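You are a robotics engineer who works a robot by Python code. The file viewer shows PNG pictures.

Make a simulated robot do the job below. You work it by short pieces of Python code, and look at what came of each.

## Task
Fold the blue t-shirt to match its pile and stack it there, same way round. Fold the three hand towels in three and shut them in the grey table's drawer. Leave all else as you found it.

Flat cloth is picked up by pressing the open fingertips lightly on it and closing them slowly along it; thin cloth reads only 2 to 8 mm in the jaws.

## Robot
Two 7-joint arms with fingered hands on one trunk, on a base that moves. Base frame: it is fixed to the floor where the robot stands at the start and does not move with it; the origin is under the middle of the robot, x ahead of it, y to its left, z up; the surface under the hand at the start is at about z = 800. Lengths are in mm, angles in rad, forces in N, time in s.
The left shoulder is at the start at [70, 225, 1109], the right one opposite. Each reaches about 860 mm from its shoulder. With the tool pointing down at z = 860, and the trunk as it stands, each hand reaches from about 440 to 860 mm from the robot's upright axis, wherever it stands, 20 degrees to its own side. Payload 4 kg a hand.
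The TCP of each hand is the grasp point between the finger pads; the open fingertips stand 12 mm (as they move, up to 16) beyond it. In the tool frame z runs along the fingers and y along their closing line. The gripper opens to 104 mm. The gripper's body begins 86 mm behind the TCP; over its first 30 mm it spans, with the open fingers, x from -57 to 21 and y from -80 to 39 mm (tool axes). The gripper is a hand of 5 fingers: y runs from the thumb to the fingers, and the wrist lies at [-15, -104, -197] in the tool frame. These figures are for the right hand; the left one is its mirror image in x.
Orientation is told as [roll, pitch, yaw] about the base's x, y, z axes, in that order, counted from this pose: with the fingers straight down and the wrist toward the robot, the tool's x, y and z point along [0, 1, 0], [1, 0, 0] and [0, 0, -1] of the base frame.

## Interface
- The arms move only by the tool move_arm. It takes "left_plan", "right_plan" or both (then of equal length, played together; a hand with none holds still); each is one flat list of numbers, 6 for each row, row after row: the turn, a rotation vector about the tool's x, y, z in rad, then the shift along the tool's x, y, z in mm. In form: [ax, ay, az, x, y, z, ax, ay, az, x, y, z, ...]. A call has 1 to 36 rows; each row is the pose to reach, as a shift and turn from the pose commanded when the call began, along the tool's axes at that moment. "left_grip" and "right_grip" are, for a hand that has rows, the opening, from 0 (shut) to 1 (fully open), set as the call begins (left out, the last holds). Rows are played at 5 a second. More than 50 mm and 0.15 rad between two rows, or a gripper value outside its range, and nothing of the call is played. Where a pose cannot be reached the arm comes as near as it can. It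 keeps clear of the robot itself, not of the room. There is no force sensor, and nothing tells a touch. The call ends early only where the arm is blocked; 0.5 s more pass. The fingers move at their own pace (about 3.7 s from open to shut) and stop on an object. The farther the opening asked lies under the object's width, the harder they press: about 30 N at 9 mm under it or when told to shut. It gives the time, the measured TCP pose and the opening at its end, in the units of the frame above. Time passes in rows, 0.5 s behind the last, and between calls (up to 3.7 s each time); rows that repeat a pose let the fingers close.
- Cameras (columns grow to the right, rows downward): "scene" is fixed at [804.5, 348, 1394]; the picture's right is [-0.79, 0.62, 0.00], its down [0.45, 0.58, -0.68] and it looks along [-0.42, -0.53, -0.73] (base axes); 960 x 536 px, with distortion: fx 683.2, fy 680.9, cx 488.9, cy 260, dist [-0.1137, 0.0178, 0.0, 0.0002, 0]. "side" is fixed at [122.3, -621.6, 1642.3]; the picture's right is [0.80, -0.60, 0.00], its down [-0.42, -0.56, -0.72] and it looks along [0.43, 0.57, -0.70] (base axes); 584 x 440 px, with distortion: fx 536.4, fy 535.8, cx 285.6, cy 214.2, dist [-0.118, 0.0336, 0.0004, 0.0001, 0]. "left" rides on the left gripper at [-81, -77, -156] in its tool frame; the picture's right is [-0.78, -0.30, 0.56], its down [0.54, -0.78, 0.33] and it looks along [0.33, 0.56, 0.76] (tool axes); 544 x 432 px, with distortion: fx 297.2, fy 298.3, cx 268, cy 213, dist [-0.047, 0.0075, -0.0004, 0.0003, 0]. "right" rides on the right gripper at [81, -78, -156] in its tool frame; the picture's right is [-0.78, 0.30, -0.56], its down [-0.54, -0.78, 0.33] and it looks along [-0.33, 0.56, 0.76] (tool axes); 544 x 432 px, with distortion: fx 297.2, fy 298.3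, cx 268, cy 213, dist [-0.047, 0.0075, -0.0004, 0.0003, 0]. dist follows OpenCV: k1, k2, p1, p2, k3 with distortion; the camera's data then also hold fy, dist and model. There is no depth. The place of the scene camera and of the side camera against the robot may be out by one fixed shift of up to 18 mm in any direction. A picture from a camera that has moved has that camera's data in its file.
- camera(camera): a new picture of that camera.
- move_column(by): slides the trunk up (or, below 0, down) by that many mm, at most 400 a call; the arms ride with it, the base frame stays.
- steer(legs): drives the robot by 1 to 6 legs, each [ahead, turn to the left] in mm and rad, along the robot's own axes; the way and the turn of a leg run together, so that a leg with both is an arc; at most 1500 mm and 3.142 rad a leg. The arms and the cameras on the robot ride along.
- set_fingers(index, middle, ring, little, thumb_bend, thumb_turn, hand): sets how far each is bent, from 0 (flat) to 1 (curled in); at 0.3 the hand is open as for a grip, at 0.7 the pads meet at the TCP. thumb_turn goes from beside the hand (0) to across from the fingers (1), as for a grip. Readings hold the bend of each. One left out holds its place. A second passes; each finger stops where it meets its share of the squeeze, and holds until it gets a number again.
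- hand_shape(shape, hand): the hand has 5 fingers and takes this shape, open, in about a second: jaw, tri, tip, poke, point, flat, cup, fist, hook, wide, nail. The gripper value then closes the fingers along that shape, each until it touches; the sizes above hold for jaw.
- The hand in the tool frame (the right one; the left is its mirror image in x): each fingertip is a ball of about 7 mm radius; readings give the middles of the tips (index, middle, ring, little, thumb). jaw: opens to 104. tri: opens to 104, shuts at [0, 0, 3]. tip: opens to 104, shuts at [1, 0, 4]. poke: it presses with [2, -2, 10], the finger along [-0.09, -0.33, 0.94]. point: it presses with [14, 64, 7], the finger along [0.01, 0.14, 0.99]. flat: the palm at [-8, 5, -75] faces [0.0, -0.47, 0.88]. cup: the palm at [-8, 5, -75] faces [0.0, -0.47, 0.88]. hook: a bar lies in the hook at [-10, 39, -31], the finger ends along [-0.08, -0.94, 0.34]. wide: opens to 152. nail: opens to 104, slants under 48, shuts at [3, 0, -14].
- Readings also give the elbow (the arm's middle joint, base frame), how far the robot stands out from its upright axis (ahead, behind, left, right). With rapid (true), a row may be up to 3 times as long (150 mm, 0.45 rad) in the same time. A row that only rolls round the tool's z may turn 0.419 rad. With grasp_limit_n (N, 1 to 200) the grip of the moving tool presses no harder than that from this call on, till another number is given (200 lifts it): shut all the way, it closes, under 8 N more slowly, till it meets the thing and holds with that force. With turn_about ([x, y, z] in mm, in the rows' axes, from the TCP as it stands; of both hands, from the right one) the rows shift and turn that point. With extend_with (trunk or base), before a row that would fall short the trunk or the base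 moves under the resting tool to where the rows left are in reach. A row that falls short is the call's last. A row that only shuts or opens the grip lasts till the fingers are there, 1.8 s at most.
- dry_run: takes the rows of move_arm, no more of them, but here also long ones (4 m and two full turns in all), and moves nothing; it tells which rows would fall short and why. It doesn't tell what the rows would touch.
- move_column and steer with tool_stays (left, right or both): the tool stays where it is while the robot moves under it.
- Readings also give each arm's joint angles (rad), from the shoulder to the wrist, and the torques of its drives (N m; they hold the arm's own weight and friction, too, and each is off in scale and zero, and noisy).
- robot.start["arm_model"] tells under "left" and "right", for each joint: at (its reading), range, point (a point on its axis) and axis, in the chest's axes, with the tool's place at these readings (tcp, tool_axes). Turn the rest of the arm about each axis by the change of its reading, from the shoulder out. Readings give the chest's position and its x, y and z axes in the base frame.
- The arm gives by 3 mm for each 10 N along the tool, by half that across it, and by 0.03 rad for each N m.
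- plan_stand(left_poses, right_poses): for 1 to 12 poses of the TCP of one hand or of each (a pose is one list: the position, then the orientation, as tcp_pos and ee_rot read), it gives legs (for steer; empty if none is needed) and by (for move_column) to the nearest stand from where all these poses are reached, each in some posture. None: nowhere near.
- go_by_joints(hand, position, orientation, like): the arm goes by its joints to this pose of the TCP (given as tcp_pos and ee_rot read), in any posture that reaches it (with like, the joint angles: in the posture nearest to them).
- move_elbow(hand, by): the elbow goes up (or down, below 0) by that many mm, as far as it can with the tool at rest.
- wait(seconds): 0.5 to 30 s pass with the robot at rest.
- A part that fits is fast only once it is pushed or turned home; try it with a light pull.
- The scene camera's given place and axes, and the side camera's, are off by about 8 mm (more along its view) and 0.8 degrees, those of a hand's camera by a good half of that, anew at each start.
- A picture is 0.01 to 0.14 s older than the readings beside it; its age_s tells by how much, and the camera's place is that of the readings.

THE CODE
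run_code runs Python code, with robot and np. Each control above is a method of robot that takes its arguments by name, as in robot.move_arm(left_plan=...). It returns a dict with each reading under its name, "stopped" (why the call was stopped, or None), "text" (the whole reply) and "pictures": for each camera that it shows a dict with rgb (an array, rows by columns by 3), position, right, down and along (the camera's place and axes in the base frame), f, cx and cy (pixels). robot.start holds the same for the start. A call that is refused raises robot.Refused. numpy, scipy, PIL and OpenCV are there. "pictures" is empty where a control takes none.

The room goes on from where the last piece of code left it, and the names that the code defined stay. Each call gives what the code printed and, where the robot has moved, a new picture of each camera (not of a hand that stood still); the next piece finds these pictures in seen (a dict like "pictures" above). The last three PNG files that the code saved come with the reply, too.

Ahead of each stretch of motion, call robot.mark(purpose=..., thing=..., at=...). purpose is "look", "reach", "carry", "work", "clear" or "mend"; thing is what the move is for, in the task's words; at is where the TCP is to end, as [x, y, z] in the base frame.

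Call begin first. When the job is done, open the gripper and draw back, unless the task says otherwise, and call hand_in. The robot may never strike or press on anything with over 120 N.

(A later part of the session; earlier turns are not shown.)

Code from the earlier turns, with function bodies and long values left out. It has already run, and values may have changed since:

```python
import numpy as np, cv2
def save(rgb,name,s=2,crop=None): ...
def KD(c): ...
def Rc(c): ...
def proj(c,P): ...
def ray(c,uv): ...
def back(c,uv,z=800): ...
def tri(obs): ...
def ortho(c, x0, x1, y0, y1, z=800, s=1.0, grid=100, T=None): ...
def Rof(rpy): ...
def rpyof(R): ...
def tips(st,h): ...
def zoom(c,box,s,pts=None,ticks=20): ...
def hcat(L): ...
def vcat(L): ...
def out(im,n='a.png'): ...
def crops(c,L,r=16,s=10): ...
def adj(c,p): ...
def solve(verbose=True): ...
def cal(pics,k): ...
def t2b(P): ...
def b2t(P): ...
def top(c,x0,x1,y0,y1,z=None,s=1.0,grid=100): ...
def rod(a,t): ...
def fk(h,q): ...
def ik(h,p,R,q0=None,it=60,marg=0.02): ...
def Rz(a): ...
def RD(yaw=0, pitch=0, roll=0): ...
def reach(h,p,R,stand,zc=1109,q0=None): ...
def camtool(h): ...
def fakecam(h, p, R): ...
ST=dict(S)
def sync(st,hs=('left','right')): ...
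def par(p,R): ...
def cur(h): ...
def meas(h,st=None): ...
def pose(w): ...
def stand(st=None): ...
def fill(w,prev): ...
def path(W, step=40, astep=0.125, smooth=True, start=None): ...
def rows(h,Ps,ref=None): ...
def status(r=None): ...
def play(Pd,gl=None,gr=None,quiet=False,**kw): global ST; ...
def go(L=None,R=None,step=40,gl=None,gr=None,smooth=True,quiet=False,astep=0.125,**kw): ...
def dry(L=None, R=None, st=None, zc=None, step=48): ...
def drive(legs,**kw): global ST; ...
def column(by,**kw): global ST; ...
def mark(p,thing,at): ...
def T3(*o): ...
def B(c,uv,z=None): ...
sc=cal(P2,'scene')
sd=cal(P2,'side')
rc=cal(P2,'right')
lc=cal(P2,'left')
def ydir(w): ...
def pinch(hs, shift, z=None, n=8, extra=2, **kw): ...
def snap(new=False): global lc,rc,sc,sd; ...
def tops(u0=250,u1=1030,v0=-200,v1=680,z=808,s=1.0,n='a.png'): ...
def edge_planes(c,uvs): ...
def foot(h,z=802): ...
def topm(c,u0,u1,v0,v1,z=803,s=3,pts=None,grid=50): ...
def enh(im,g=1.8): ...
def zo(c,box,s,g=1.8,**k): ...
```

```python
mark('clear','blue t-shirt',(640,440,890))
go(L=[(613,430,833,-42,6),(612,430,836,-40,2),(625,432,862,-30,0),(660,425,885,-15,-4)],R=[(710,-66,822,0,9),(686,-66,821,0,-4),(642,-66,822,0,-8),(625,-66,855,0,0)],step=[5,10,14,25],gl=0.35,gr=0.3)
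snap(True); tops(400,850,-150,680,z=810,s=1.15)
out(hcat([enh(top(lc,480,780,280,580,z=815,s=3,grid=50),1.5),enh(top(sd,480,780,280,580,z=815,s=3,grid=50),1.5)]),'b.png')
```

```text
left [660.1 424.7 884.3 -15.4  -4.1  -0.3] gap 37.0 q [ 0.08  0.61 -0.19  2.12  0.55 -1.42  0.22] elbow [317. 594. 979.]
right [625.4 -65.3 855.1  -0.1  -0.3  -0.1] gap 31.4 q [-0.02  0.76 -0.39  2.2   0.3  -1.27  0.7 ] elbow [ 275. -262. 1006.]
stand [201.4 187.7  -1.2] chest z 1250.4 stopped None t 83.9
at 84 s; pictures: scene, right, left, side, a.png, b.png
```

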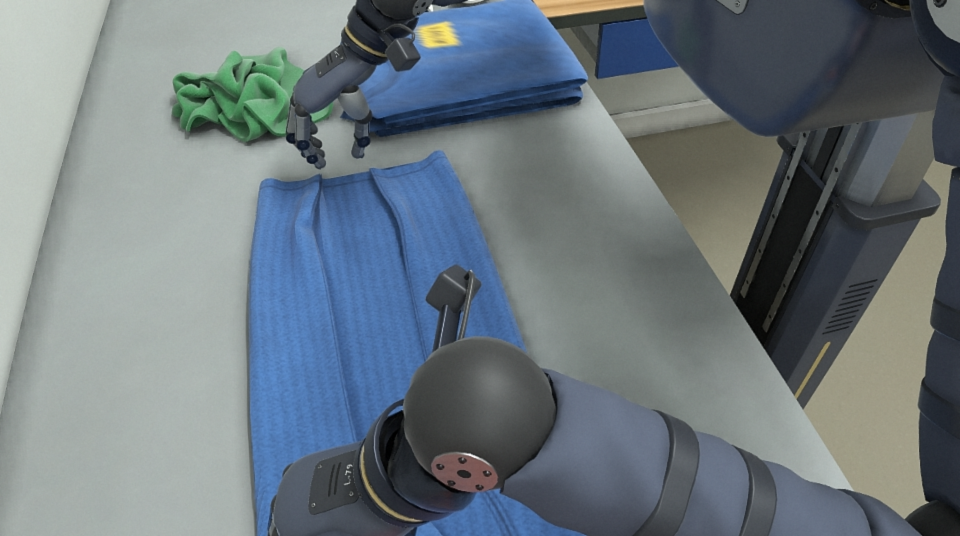

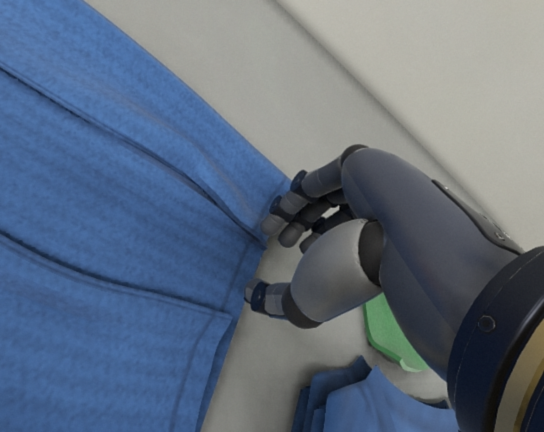

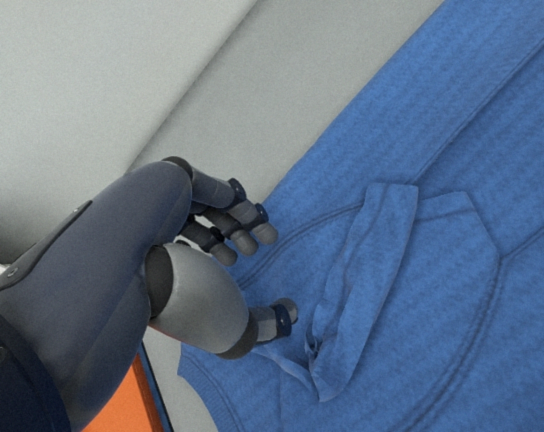

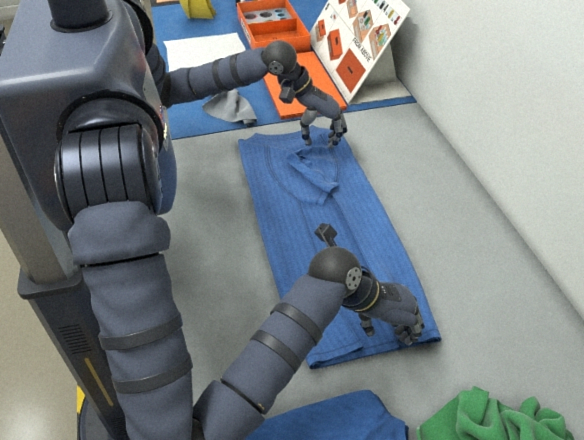

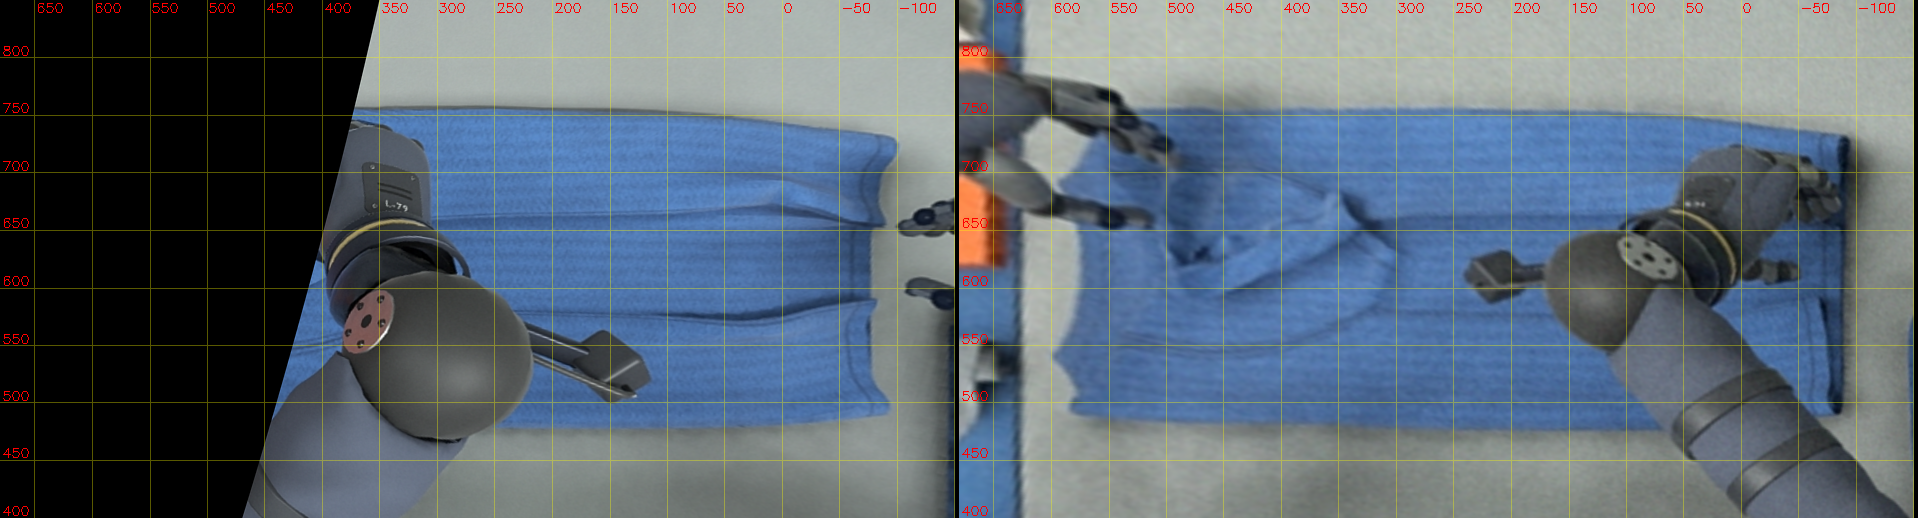

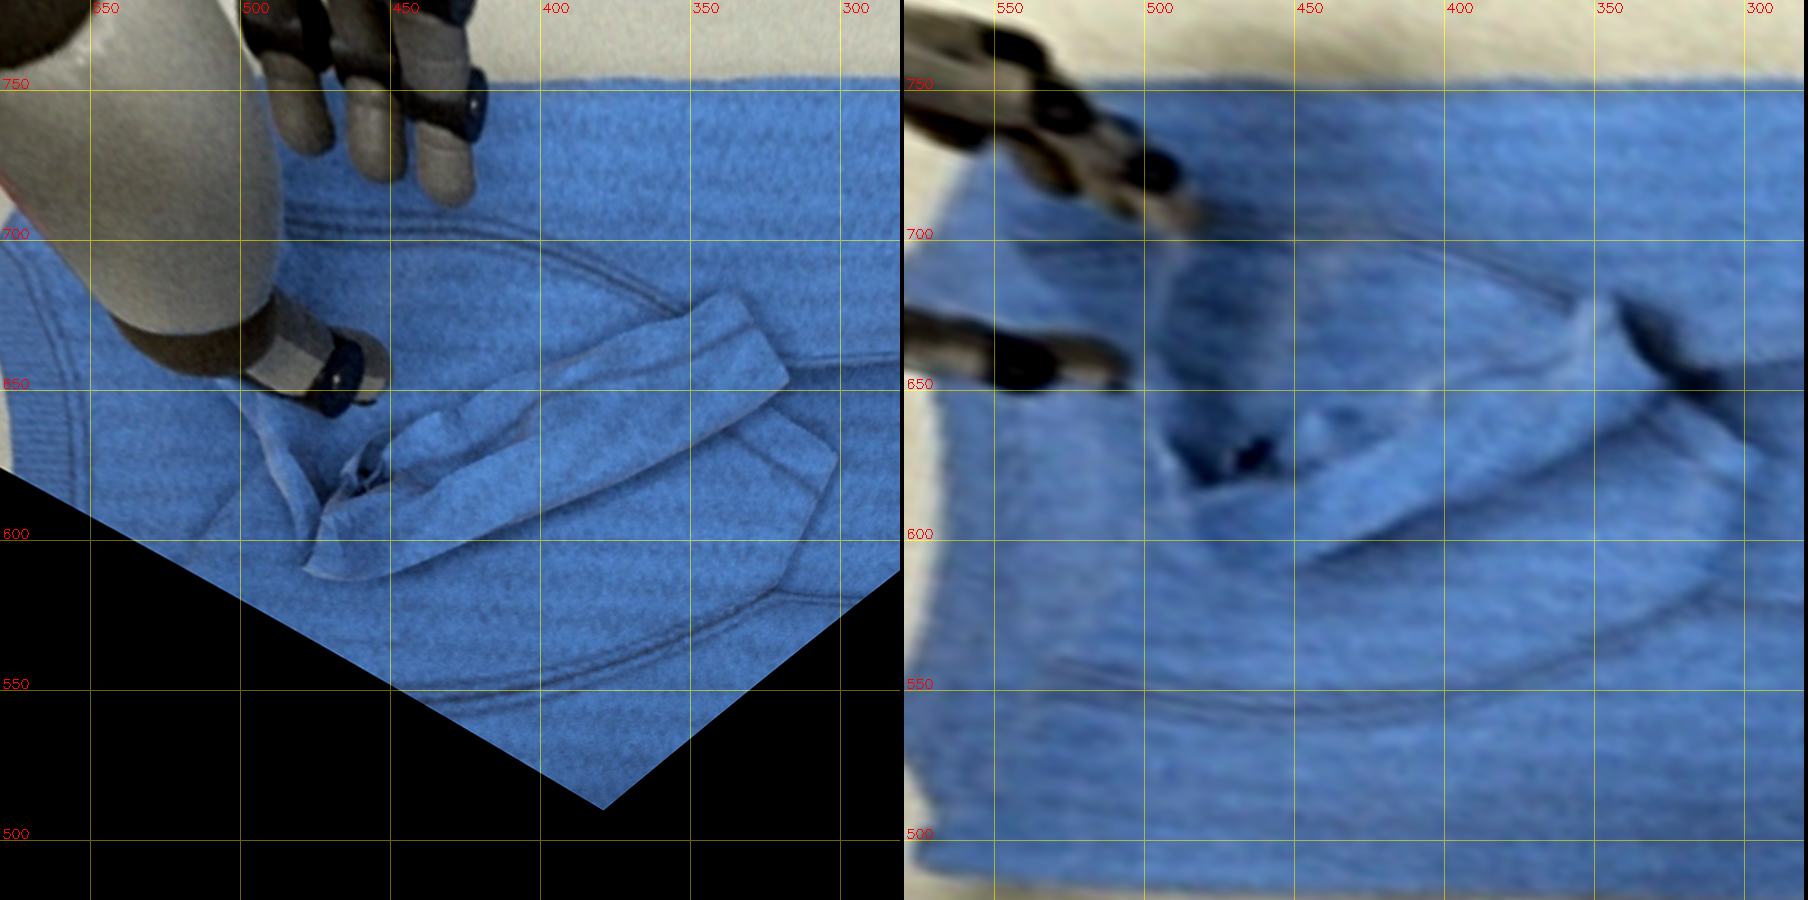

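```python
print('hem',B(sd,[(311,367),(345,361),(375,354),(440,340)],802)); print('collar',B(sd,[(254,133),(310,125),(239,141),(337,130)],804))
out(hcat([enh(top(rc,470,770,-130,60,z=804,s=3,grid=50),1.4),enh(top(sc,470,770,-130,60,z=804,s=3,grid=50),1.4),zoom(sd,(300,315,450,375),5)]))
def sim(h,W,st=None,zc=None,start=None,q=None,every=2,step=40):
    st=stand() if st is None else st; zc=ST['chest position'][2] if zc is None else zc
    q=np.array(ST[h+'_joint angles']) if q is None else q
    Pp=path({h:W},step,start=None if start is None else {h:start})[h]
    for i,w in enumerate(Pp):
        e,q,pts=reach(h,w[:3],RD(*w[3:]),st,zc,q)
        if i%every==0 or e>1 or i==len(Pp)-1: print(w.round().astype(int),round(e,1),q.round(2),'elb',pts[3].round(),'wr',pts[5].round())
    return q
HL=[(690,200,900,-45,0,4),(705,-50,850,-72,0,6),(705,-67,812,-72,0,6),(705,-52,812),(707,80,945,-75,15,6),(709,250,1065,-78,40,0),(711,420,950,-80,30,0),(713,545,830,-80,15,0)]
HR=[(560,-70,870,45,0,0),(522,-70,840,78,0,0),(522,-67,812,78,0,0),(522,-45,812),(524,80,945,78,15,0),(527,250,1065,75,35,0),(529,420,950,72,18,0),(530,545,830,70,5,0)]
dry(L=HL,R=HR)
sim('left',HL,every=4);sim('right',HR,every=4)
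```

```text
hem [[494.6 -79.4 802. ]
 [554.8 -83.4 802. ]
 [610.  -84.1 802. ]
 [733.  -88.6 802. ]]
collar [[538.  605.8 804. ]
 [688.5 601.6 804. ]
 [493.8 582.2 804. ]
 [750.5 561.5 804. ]]
right hand would fall short: row 8 (row 8: the arm would meet the robot's body; short by 54.0 mm and 0.07 rad; no clear posture reaches the last pose from here; it does with the tool turned by [0.524, 0.017, 0.035] rad about the base axes; with extend_with the robot looks for a place from which the rows are in reach)
left fingertips at the last pose, as now bent (base frame): [[855.0, 207.0, 832.0], [872.0, 202.0, 832.0], [889.0, 200.0, 835.0], [903.0, 198.0, 848.0], [872.0, 254.0, 819.0]]
right fingertips at the last pose, as now bent (base frame): [[710.0, 322.0, 828.0], [722.0, 311.0, 828.0], [735.0, 300.0, 832.0], [746.0, 290.0, 844.0], [682.0, 284.0, 825.0]]
[666 386 891 -21  -3   1] 0.0 [ 0.14  0.56 -0.29  2.13  0.51 -1.44  0.2 ] elb [339. 580. 973.] wr [ 583.  430. 1094.]
[688 226 900 -42   0   4] 0.0 [ 0.4   0.31 -0.63  1.98  0.43 -1.44  0.06] elb [415. 497. 963.] wr [ 612.  297. 1098.]
[700  66 888 -62   0   5] 0.0 [ 0.6  -0.   -0.85  1.58  0.47 -1.31 -0.14] elb [472. 392. 985.] wr [ 647.  156. 1086.]
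[705 -66 816 -72   0   6] 0.1 [ 0.72 -0.34 -0.95  0.89  0.52 -0.94 -0.37] elb [ 483.  281. 1028.] wr [ 667.   32. 1014.]
[706  47 907 -74  10   6] 0.0 [ 0.61  0.04 -0.82  1.56  0.71 -1.14 -0.41] elb [477. 407. 988.] wr [ 663.  178. 1084.]
[ 708  161 1020  -77   30    3] 0.0 [ 0.53  0.34 -0.49  1.87  1.24 -1.12 -0.61] elb [452. 510. 989.] wr [ 668.  346. 1140.]
[ 710  306 1046  -79   38    0] 0.0 [ 0.43  0.56 -0.17  1.77  1.76 -1.28 -0.94] elb [ 413.  581. 1002.] wr [ 685.  509. 1135.]
[711 429 942 -80  29   0] 0.0 [ 0.35  0.69 -0.11  1.47  1.82 -1.46 -1.3 ] elb [ 386.  617. 1016.] wr [ 693.  617. 1064.]
[713 545 830 -80  15   0] 0.0 [ 0.43  0.74 -0.2   1.05  1.66 -1.53 -1.64] elb [ 401.  627. 1034.] wr [701. 697. 994.]
[614 -67 861   7   0   0] 0.0 [-0.06  0.85 -0.37  2.24  0.4  -1.18  0.62] elb [ 266. -282. 1027.] wr [ 512.  -95. 1058.]
[572 -70 870  36   0   0] 0.0 [-0.13  1.18 -0.38  2.25  0.83 -0.81  0.18] elb [ 262. -341. 1116.] wr [ 496. -143. 1067.]
[538 -70 864  64   0   0] 0.0 [-0.02  1.32 -0.54  2.18  1.37 -0.71 -0.58] elb [ 275. -356. 1158.] wr [ 505. -170. 1061.]
[522 -19 820  78   1   0] 0.0 [ 0.07  1.09 -0.67  2.1   1.32 -0.86 -0.81] elb [ 287. -326. 1089.] wr [ 514. -127. 1016.]
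[524  79 944  78  15   0] 0.0 [ 0.19  1.   -0.59  2.36  1.35 -0.91 -0.53] elb [ 313. -312. 1070.] wr [ 507.  -72. 1108.]
[ 526  199 1048   76   32    0] 0.0 [ 0.36  0.65 -0.66  2.47  1.1  -0.96 -0.18] elb [ 372. -230. 1002.] wr [ 494.    8. 1160.]
[ 528  342 1019   73   28    0] 0.0 [ 0.44  0.16 -0.98  2.23  0.57 -1.14  0.03] elb [416. -76. 958.] wr [ 490.  160. 1145.]
[529 461 915  71  14   0] 0.0 [ 0.46 -0.19 -1.18  1.69  0.33 -1.13  0.07] elb [416.  39. 966.] wr [ 496.  316. 1081.]
[530 545 830  70   5   0] 38.7 [ 0.62 -0.38 -1.39  1.13  0.38 -0.91  0.25] elb [ 495.   98. 1054.] wr [ 512.  404. 1001.]
at 84 s; pictures: scene, side, a.png
```

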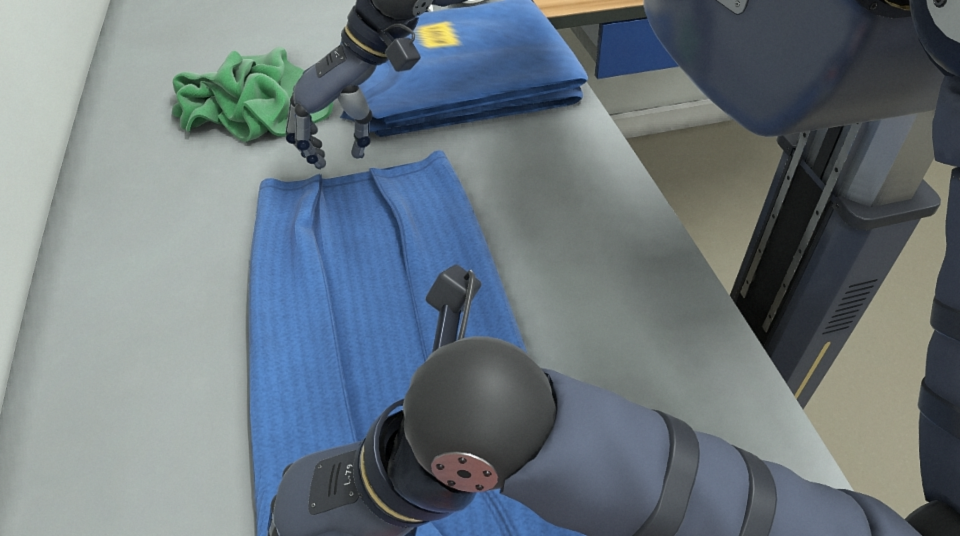

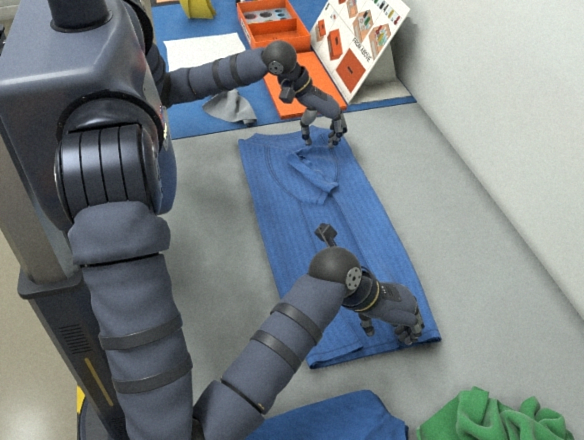

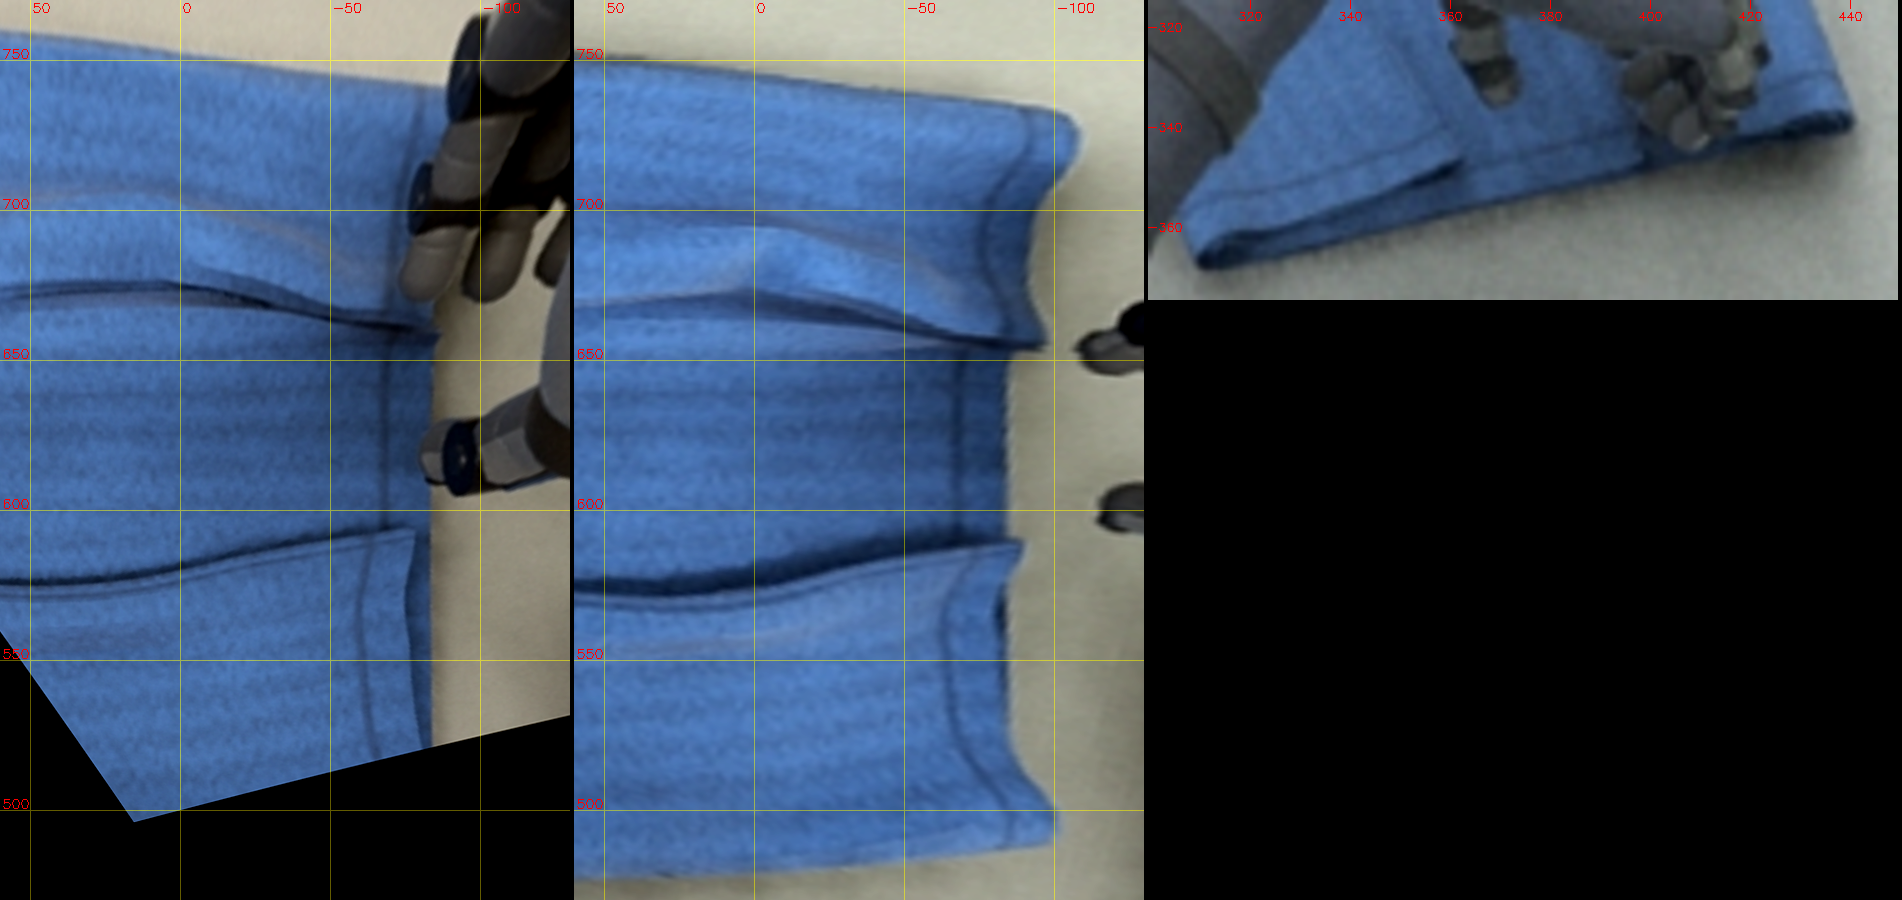

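```python
HL2=[(707,80,945,-75,15,6),(709,250,1062,-78,40,0),(711,420,950,-80,30,0),(713,541,832,-80,15,0)]
HR2=[(524,80,945,78,15,0),(527,250,1062,75,38,0),(529,420,950,72,36,0),(530,541,832,72,34,0)]
L=[(690,200,900,-45,0,4),(704,-30,862,-72,0,5),(705,-68,830,-76,-2,5)]
R=[(570,-72,865,35,0,0),(526,-72,850,74,0,0),(522,-65,830,82,2,0)]
r=dry(L=L+[(705,-68,812),(705,-52,812)]+HL2,R=R+[(522,-65,812),(522,-45,812)]+HR2+[] )
if 'short' not in r['text']:
    mark('reach','blue t-shirt',L[-1])
    go(L=L,R=R,gl=0.36,gr=0.36,step=[42,40,16])
    snap(True)
    out(hcat([topm(lc,620,800,-150,30,pts=b2t(foot('left')),s=4,z=804),topm(rc,440,620,-150,30,pts=b2t(foot('right')),s=4,z=804)]))
```

```text
right hand would fall short: row 9 (row 9: the arm would meet the robot's body; short by 20.0 mm and 0.0 rad; the last pose is in reach with the trunk moved by -50.0 mm; with extend_with the robot looks for a place from which the rows are in reach)
left fingertips at the last pose, as now bent (base frame): [[854.0, 204.0, 834.0], [870.0, 199.0, 834.0], [887.0, 197.0, 837.0], [902.0, 194.0, 850.0], [871.0, 250.0, 821.0]]
right fingertips at the last pose, as now bent (base frame): [[706.0, 318.0, 842.0], [719.0, 307.0, 842.0], [731.0, 294.0, 846.0], [739.0, 280.0, 856.0], [685.0, 284.0, 816.0]]
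at 84 s; pictures: scene, side
```

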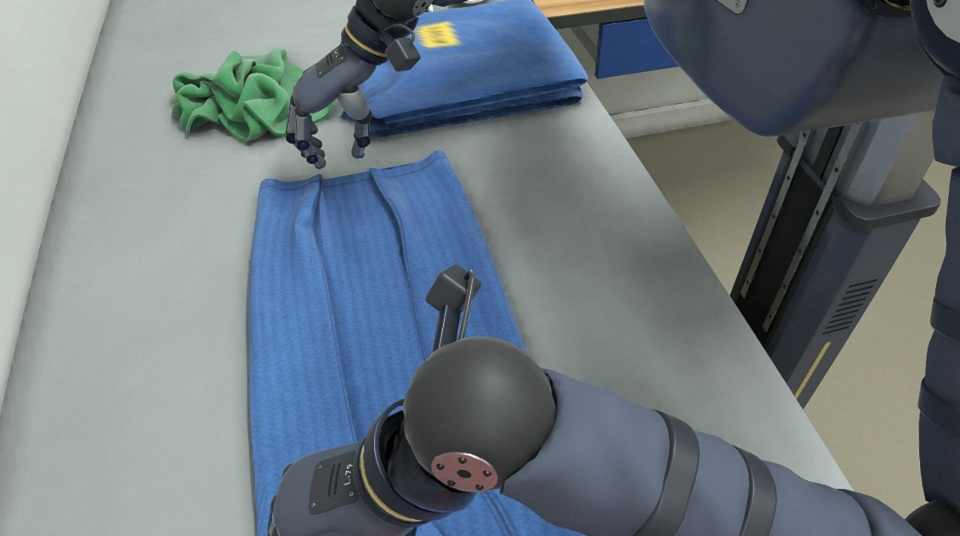

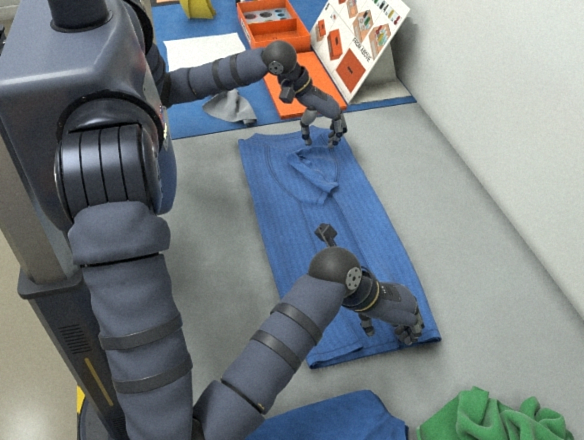

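```python
for e in [(90,30,0),(90,20,10),(85,35,8),(95,25,0)]:
    HR2=[(524,80,945,84,15,0),(527,250,1062,85,38,0),(529,420,950,e[0],34,e[2]),(530,541,832)+e]
    a={'left_plan':rows('left',[fill(w,cur('left')) for w in L+[(705,-52,812,-76,0,5)]+HL2]),'right_plan':rows('right',[fill(w,cur('right')) for w in R+[(522,-45,812,82,0,0)]+HR2])}
    print(e,robot.dry_run(**a)['text'].split('\n')[0][:200])
```

```text
(90, 30, 0) every row is in reach
(90, 20, 10) right hand would fall short: row 8 (row 8: the arm would meet the robot's body; short by 29.0 mm and 0.035 rad; the last pose is in reach with the trunk moved by -300.0 mm; with extend_with the robot 
(85, 35, 8) every row is in reach
(95, 25, 0) right hand would fall short: row 8 (row 8: the arm would meet the robot's body; short by 19.0 mm and 0.017 rad; the last pose is in reach with the trunk moved by -50.0 mm; with extend_with the robot l
at 84 s; pictures: scene, side
```

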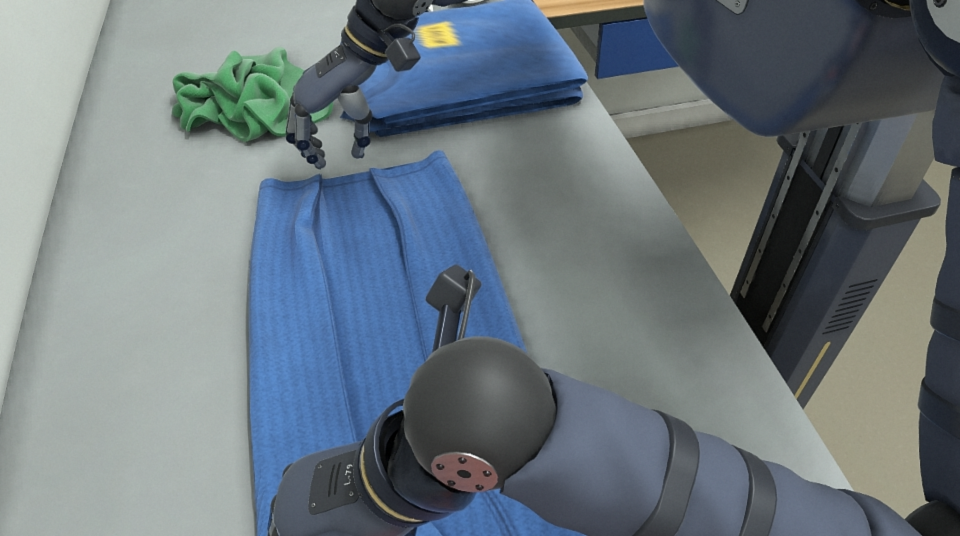

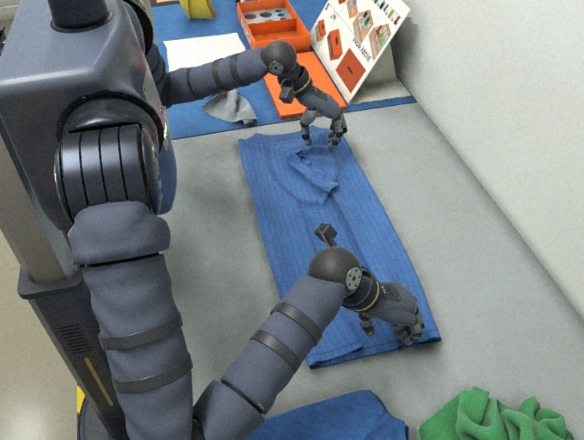

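```python
HR2=[(524,80,945,84,15,0),(527,250,1062,85,38,0),(529,420,950,87,36,2),(530,541,832,88,35,3)]
mark('reach','blue t-shirt',L[-1])
go(L=L,R=R,gl=0.36,gr=0.36,step=[42,40,16])
snap(True)
out(hcat([topm(lc,620,800,-150,30,pts=b2t(foot('left')),s=4,z=804),topm(rc,440,620,-150,30,pts=b2t(foot('right')),s=4,z=804)]))
```

```text
left [703.7 -69.2 831.2 -76.3  -1.8   5. ] gap 37.4 q [ 1.   -0.27 -1.42  0.86  1.01 -0.82 -0.24] elbow [ 537.  298. 1085.]
right [523.1 -64.8 829.3  81.9   2.    0. ] gap 36.3 q [ 0.04  1.21 -0.62  2.04  1.58 -0.85 -1.08] elbow [ 281. -345. 1124.]
stand [201.4 187.6  -1.3] chest z 1250.6 stopped None t 87.4
at 87 s; pictures: scene, right, left, side, a.png
```

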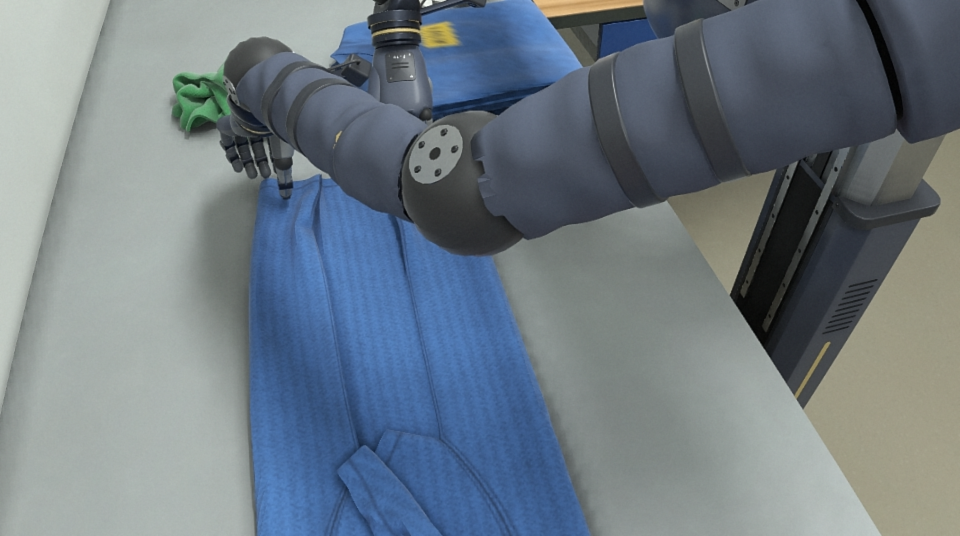

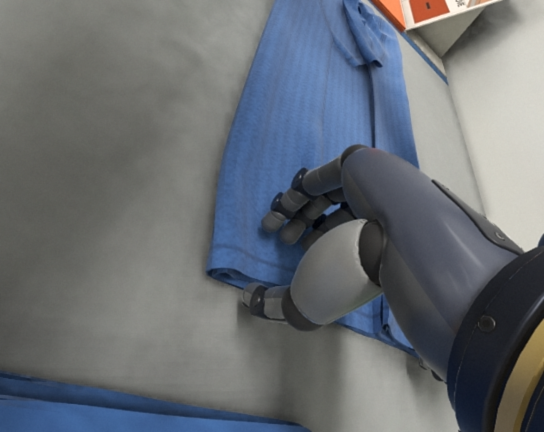

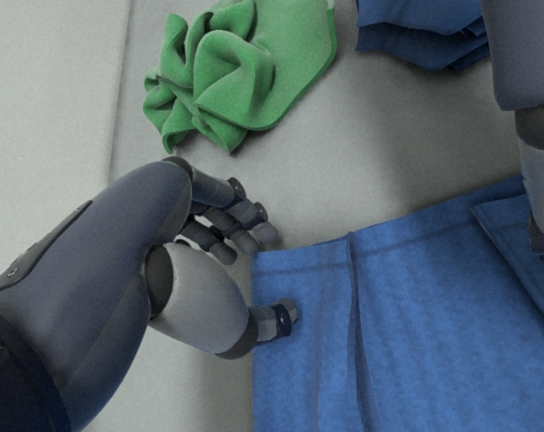

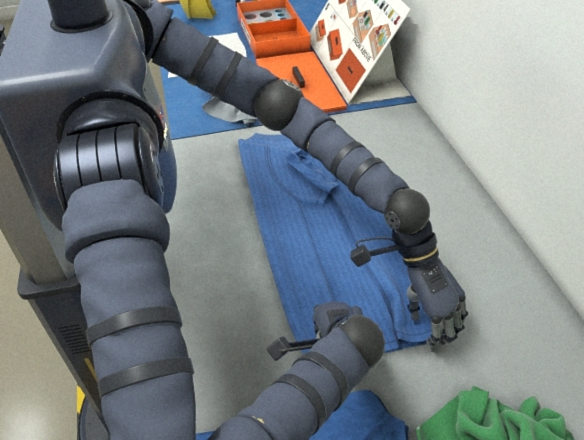

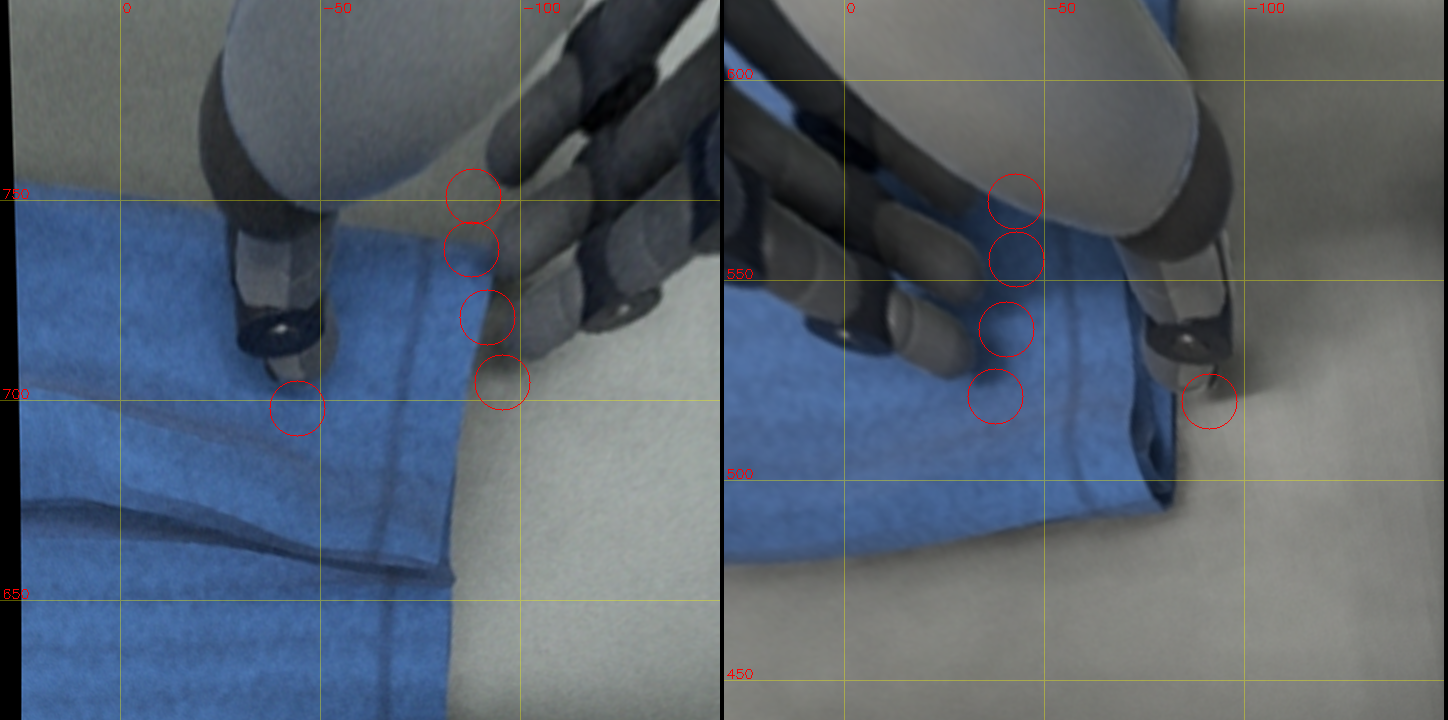

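```python
go(L=[(705,-72,815,-79,-3.5,4),(705,-72,809.5)],R=[(518,-65,815,84,5,0),(518,-65,809.5)],step=[10,4])
mark('work','blue t-shirt',(713,541,832))
pinch(['left','right'],{'left':-15,'right':20},z=809.5,n=6,extra=2,quiet=True)
go(L=[(703,-40,840,-78,0,5),(705,25,905,-76,8,6)],R=[(520,-30,840,84,6,0),(522,30,905,84,10,0)],step=22)
```

```text
!! clock: 88.3
left_tcp_pos: [622.9, -334.7, 822.6]
left_ee_rot: [0.077, 0.044, -1.756]
left_finger_gap: 37.4
left_shape: jaw
left_bend: [0.55, 0.56, 0.55, 0.55, 0.55, 1.0]
left_fingertips: [[-6.0, 25.9, 3.7], [10.9, 26.1, 4.2], [28.5, 26.1, 0.9], [42.4, 29.3, -11.6], [0.2, -25.5, 2.4]]
left_joint angles: [0.997, -0.307, -1.403, 0.771, 1.065, -0.813, -0.342]
left_joint torques: [16.78, -5.52, 3.56, 5.79, 0.01, 0.77, 0.34]
left_elbow: [601.0, 61.0, 1086.0]
left hand out of reach, approached as far as the arm can: row 2 (row 2: the arm would meet the robot's body; short by 9.0 mm and 0.017 rad)
rig
left [703.5 -71.4 822.6 -78.2  -2.5   4.4] gap 37.4 q [ 1.   -0.31 -1.4   0.77  1.06 -0.81 -0.34] elbow [ 532.  286. 1086.]
right [519.  -64.7 814.5  84.3   4.9  -0.1] gap 37.0 q [ 0.01  1.18 -0.61  1.98  1.68 -0.85 -1.24] elbow [ 278. -342. 1115.]
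stand [201.4 187.6  -1.3] chest z 1250.6 stopped None t 88.3
Traceback (most recent call last):
  File "code47", line 2, in <module>
    go(L=[(705,-72,815,-79,-3.5,4),(705,-72,809.5)],R=[(518,-65,815,84,5,0),(518,-65,809.5)],step=[10,4])
    ~~^^^^^^^^^^^^^^^^^^^^^^^^^^^^^^^^^^^^^^^^^^^^^^^^^^^^^^^^^^^^^^^^^^^^^^^^^^^^^^^^^^^^^^^^^^^^^^^^^^^
  File "code9", line 63, in go
    return play(path(W,step,astep,smooth),gl,gr,quiet,**kw)
  File "code9", line 58, in play
    print('!!',r['text'][:600]); sync(r,list(Pd)); status(); raise RuntimeError('move fell short')
                                                             ^^^^^^^^^^^^^^^^^^^^^^^^^^^^^^^^^^^^^
RuntimeError: move fell short
at 88 s; pictures: scene, right, left, side
```

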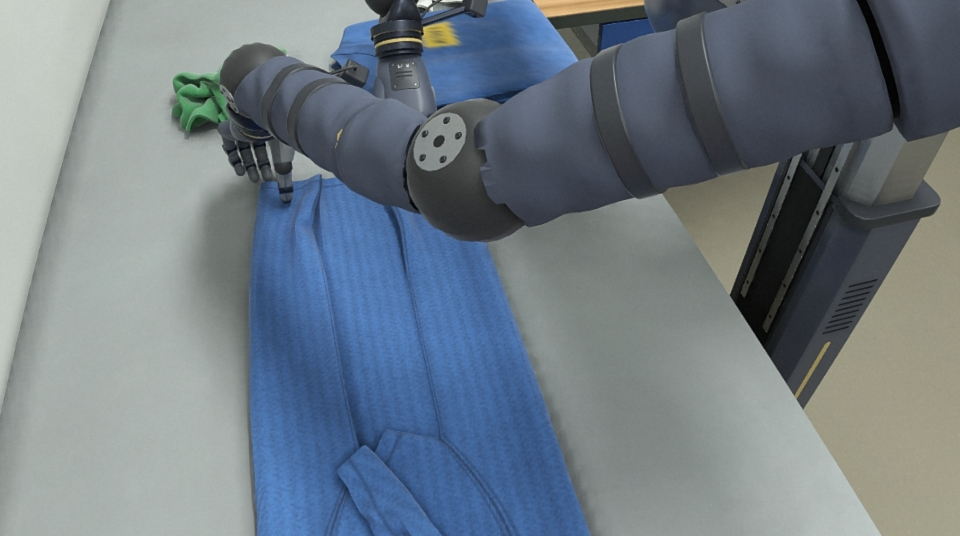

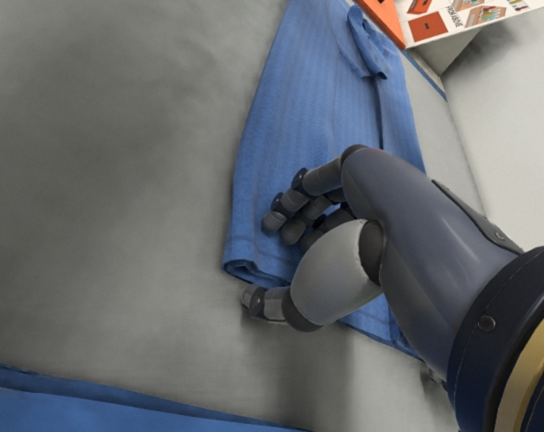

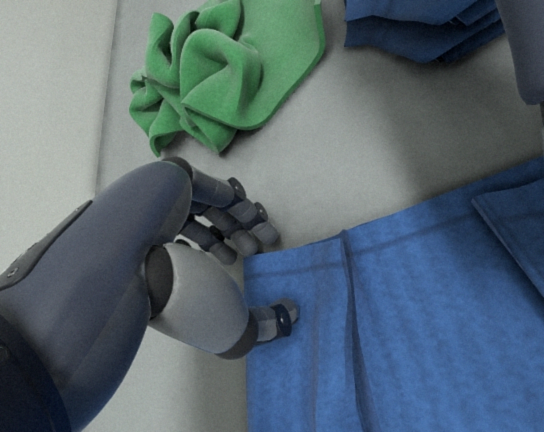

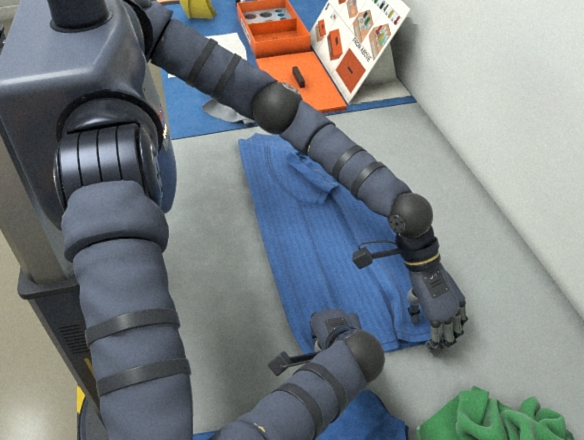

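```python
Lp=[(705,-72,809.5,-79,-3.5,4),(703,-57,809.5),(705,25,905,-76,8,6)]; Rp=[(518,-65,809.5,84,5,0),(520,-45,809.5),(522,30,905,84,10,0)]
r=dry(L=Lp+HL2,R=Rp+HR2,zc=1205)
if 'short' not in r['text']:
    column(-45,tool_stays='both')
```

```text
every row is in reach
left fingertips at the last pose, as now bent (base frame): [[853.0, 204.0, 883.0], [870.0, 200.0, 883.0], [886.0, 197.0, 886.0], [901.0, 194.0, 899.0], [870.0, 252.0, 871.0]]
right fingertips at the last pose, as now bent (base frame): [[703.0, 320.0, 890.0], [718.0, 314.0, 889.0], [733.0, 305.0, 892.0], [746.0, 295.0, 903.0], [689.0, 277.0, 860.0]]
left [703.3 -71.9 823.8 -78.   -2.5   4.4] gap 37.4 q [ 1.06 -0.26 -1.39  0.91  1.06 -0.9  -0.25] elbow [ 547.  299. 1057.]
right [519.1 -65.4 814.4  84.3   4.9  -0.1] gap 37.0 q [ 0.02  1.28 -0.56  2.08  1.73 -0.86 -1.16] elbow [ 279. -353. 1101.]
stand [201.4 187.6  -1.3] chest z 1206.3 stopped None t 89.7
at 90 s; pictures: scene, side
```

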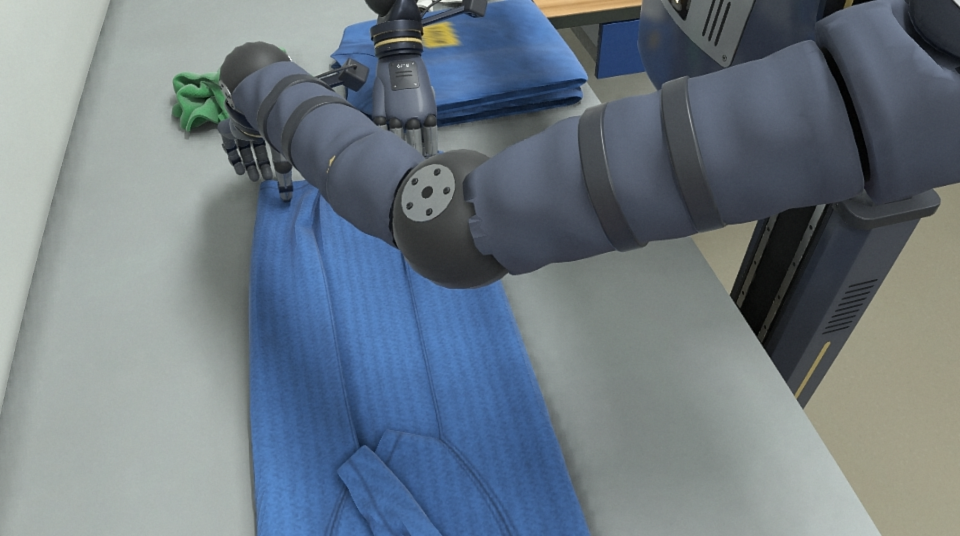

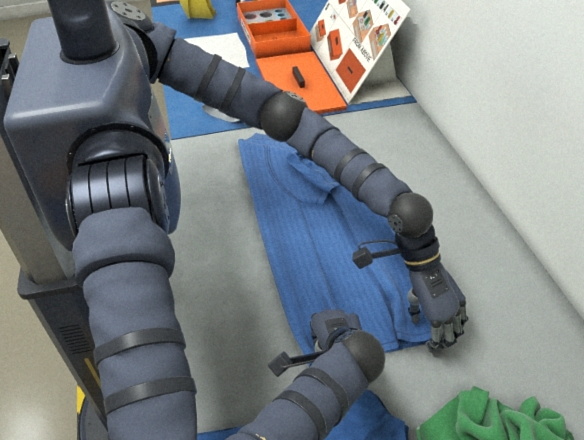

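```python
go(L=[(705,-72,815,-79,-3.5,4),(705,-72,809.5)],R=[(518,-65,813,84,5,0),(518,-65,809.5)],step=[10,4])
if meas('left')[2]<816 and meas('right')[2]<816:
    mark('work','blue t-shirt',(713,541,832))
    pinch(['left','right'],{'left':-15,'right':20},z=809.5,n=6,extra=2,quiet=True)
    go(L=[(703,-40,840,-78,0,5),(705,25,905,-76,8,6)],R=[(520,-30,840,84,6,0),(522,30,905,84,10,0)],step=22)
```

```text
left [704.5 -72.6 813.6 -79.1  -3.2   4.2] gap 38.4 q [ 1.1  -0.29 -1.48  0.84  1.18 -0.85 -0.28] elbow [ 549.  292. 1067.]
right [518.3 -64.4 813.8  83.6   4.8  -0.1] gap 39.3 q [ 0.02  1.28 -0.56  2.08  1.72 -0.85 -1.15] elbow [ 278. -354. 1100.]
stand [201.5 187.7  -1.3] chest z 1205.7 stopped None t 90.8
left [705.8  24.7 905.1 -75.9   7.8   6.2] gap 0.0 q [ 1.2   0.2  -1.46  1.54  1.07 -0.81  0.04] elbow [ 581.  449. 1088.]
right [522.7  29.8 904.7  83.6  10.1   0.1] gap 0.0 q [ 0.25  1.14 -0.57  2.32  1.57 -0.98 -0.71] elbow [ 312. -336. 1065.]
stand [201.4 187.6  -1.3] chest z 1204.8 stopped None t 95.1
at 95 s; pictures: scene, right, left, side
```

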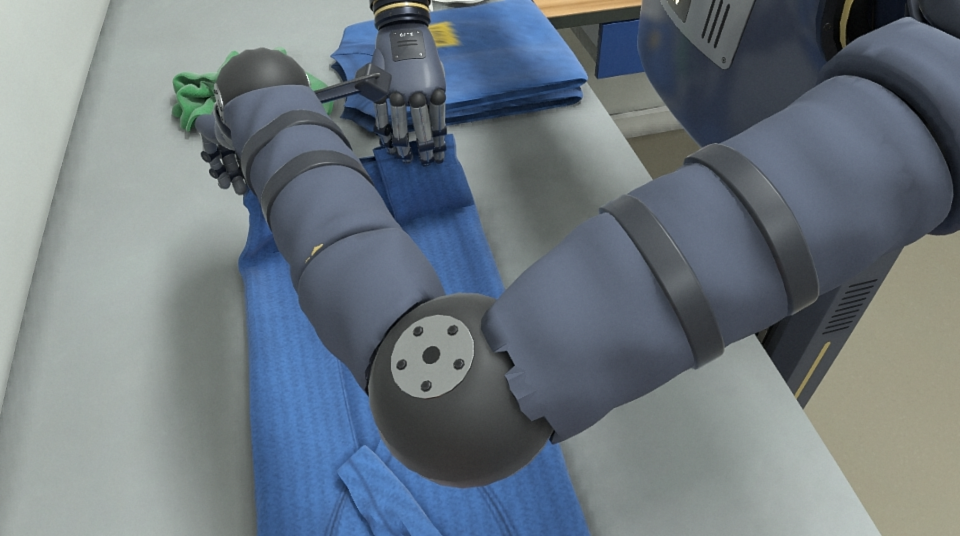

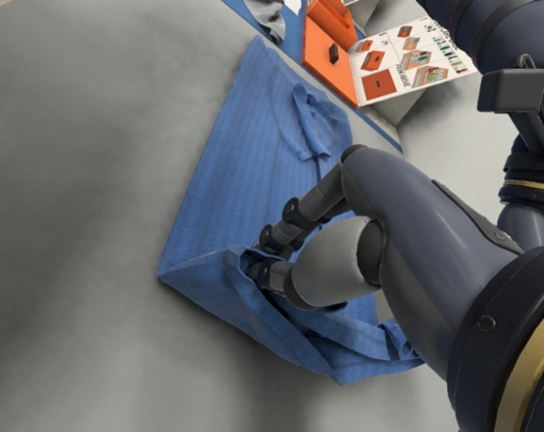

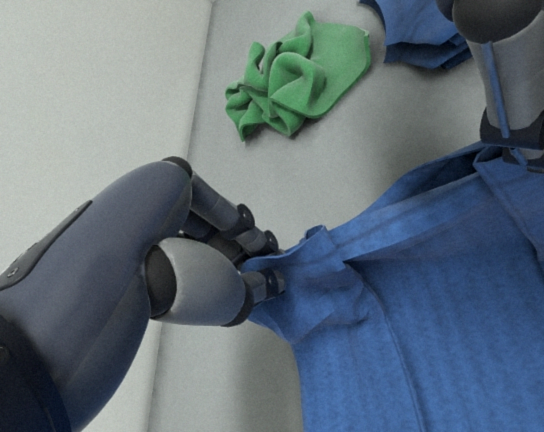

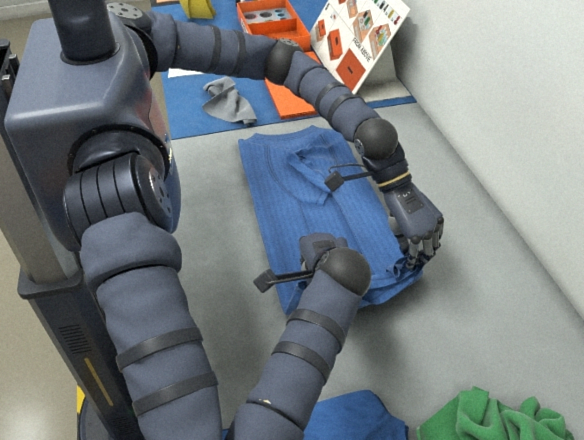

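```python
snap()
out(hcat([zo(rc,(140,210,440,400),3.2,1.6),zo(lc,(220,120,544,380),2.8,1.6)]),'a.png')
out(zo(sd,(260,210,450,330),7,1.5),'b.png')
```

```text
at 95 s; pictures: a.png, b.png
```

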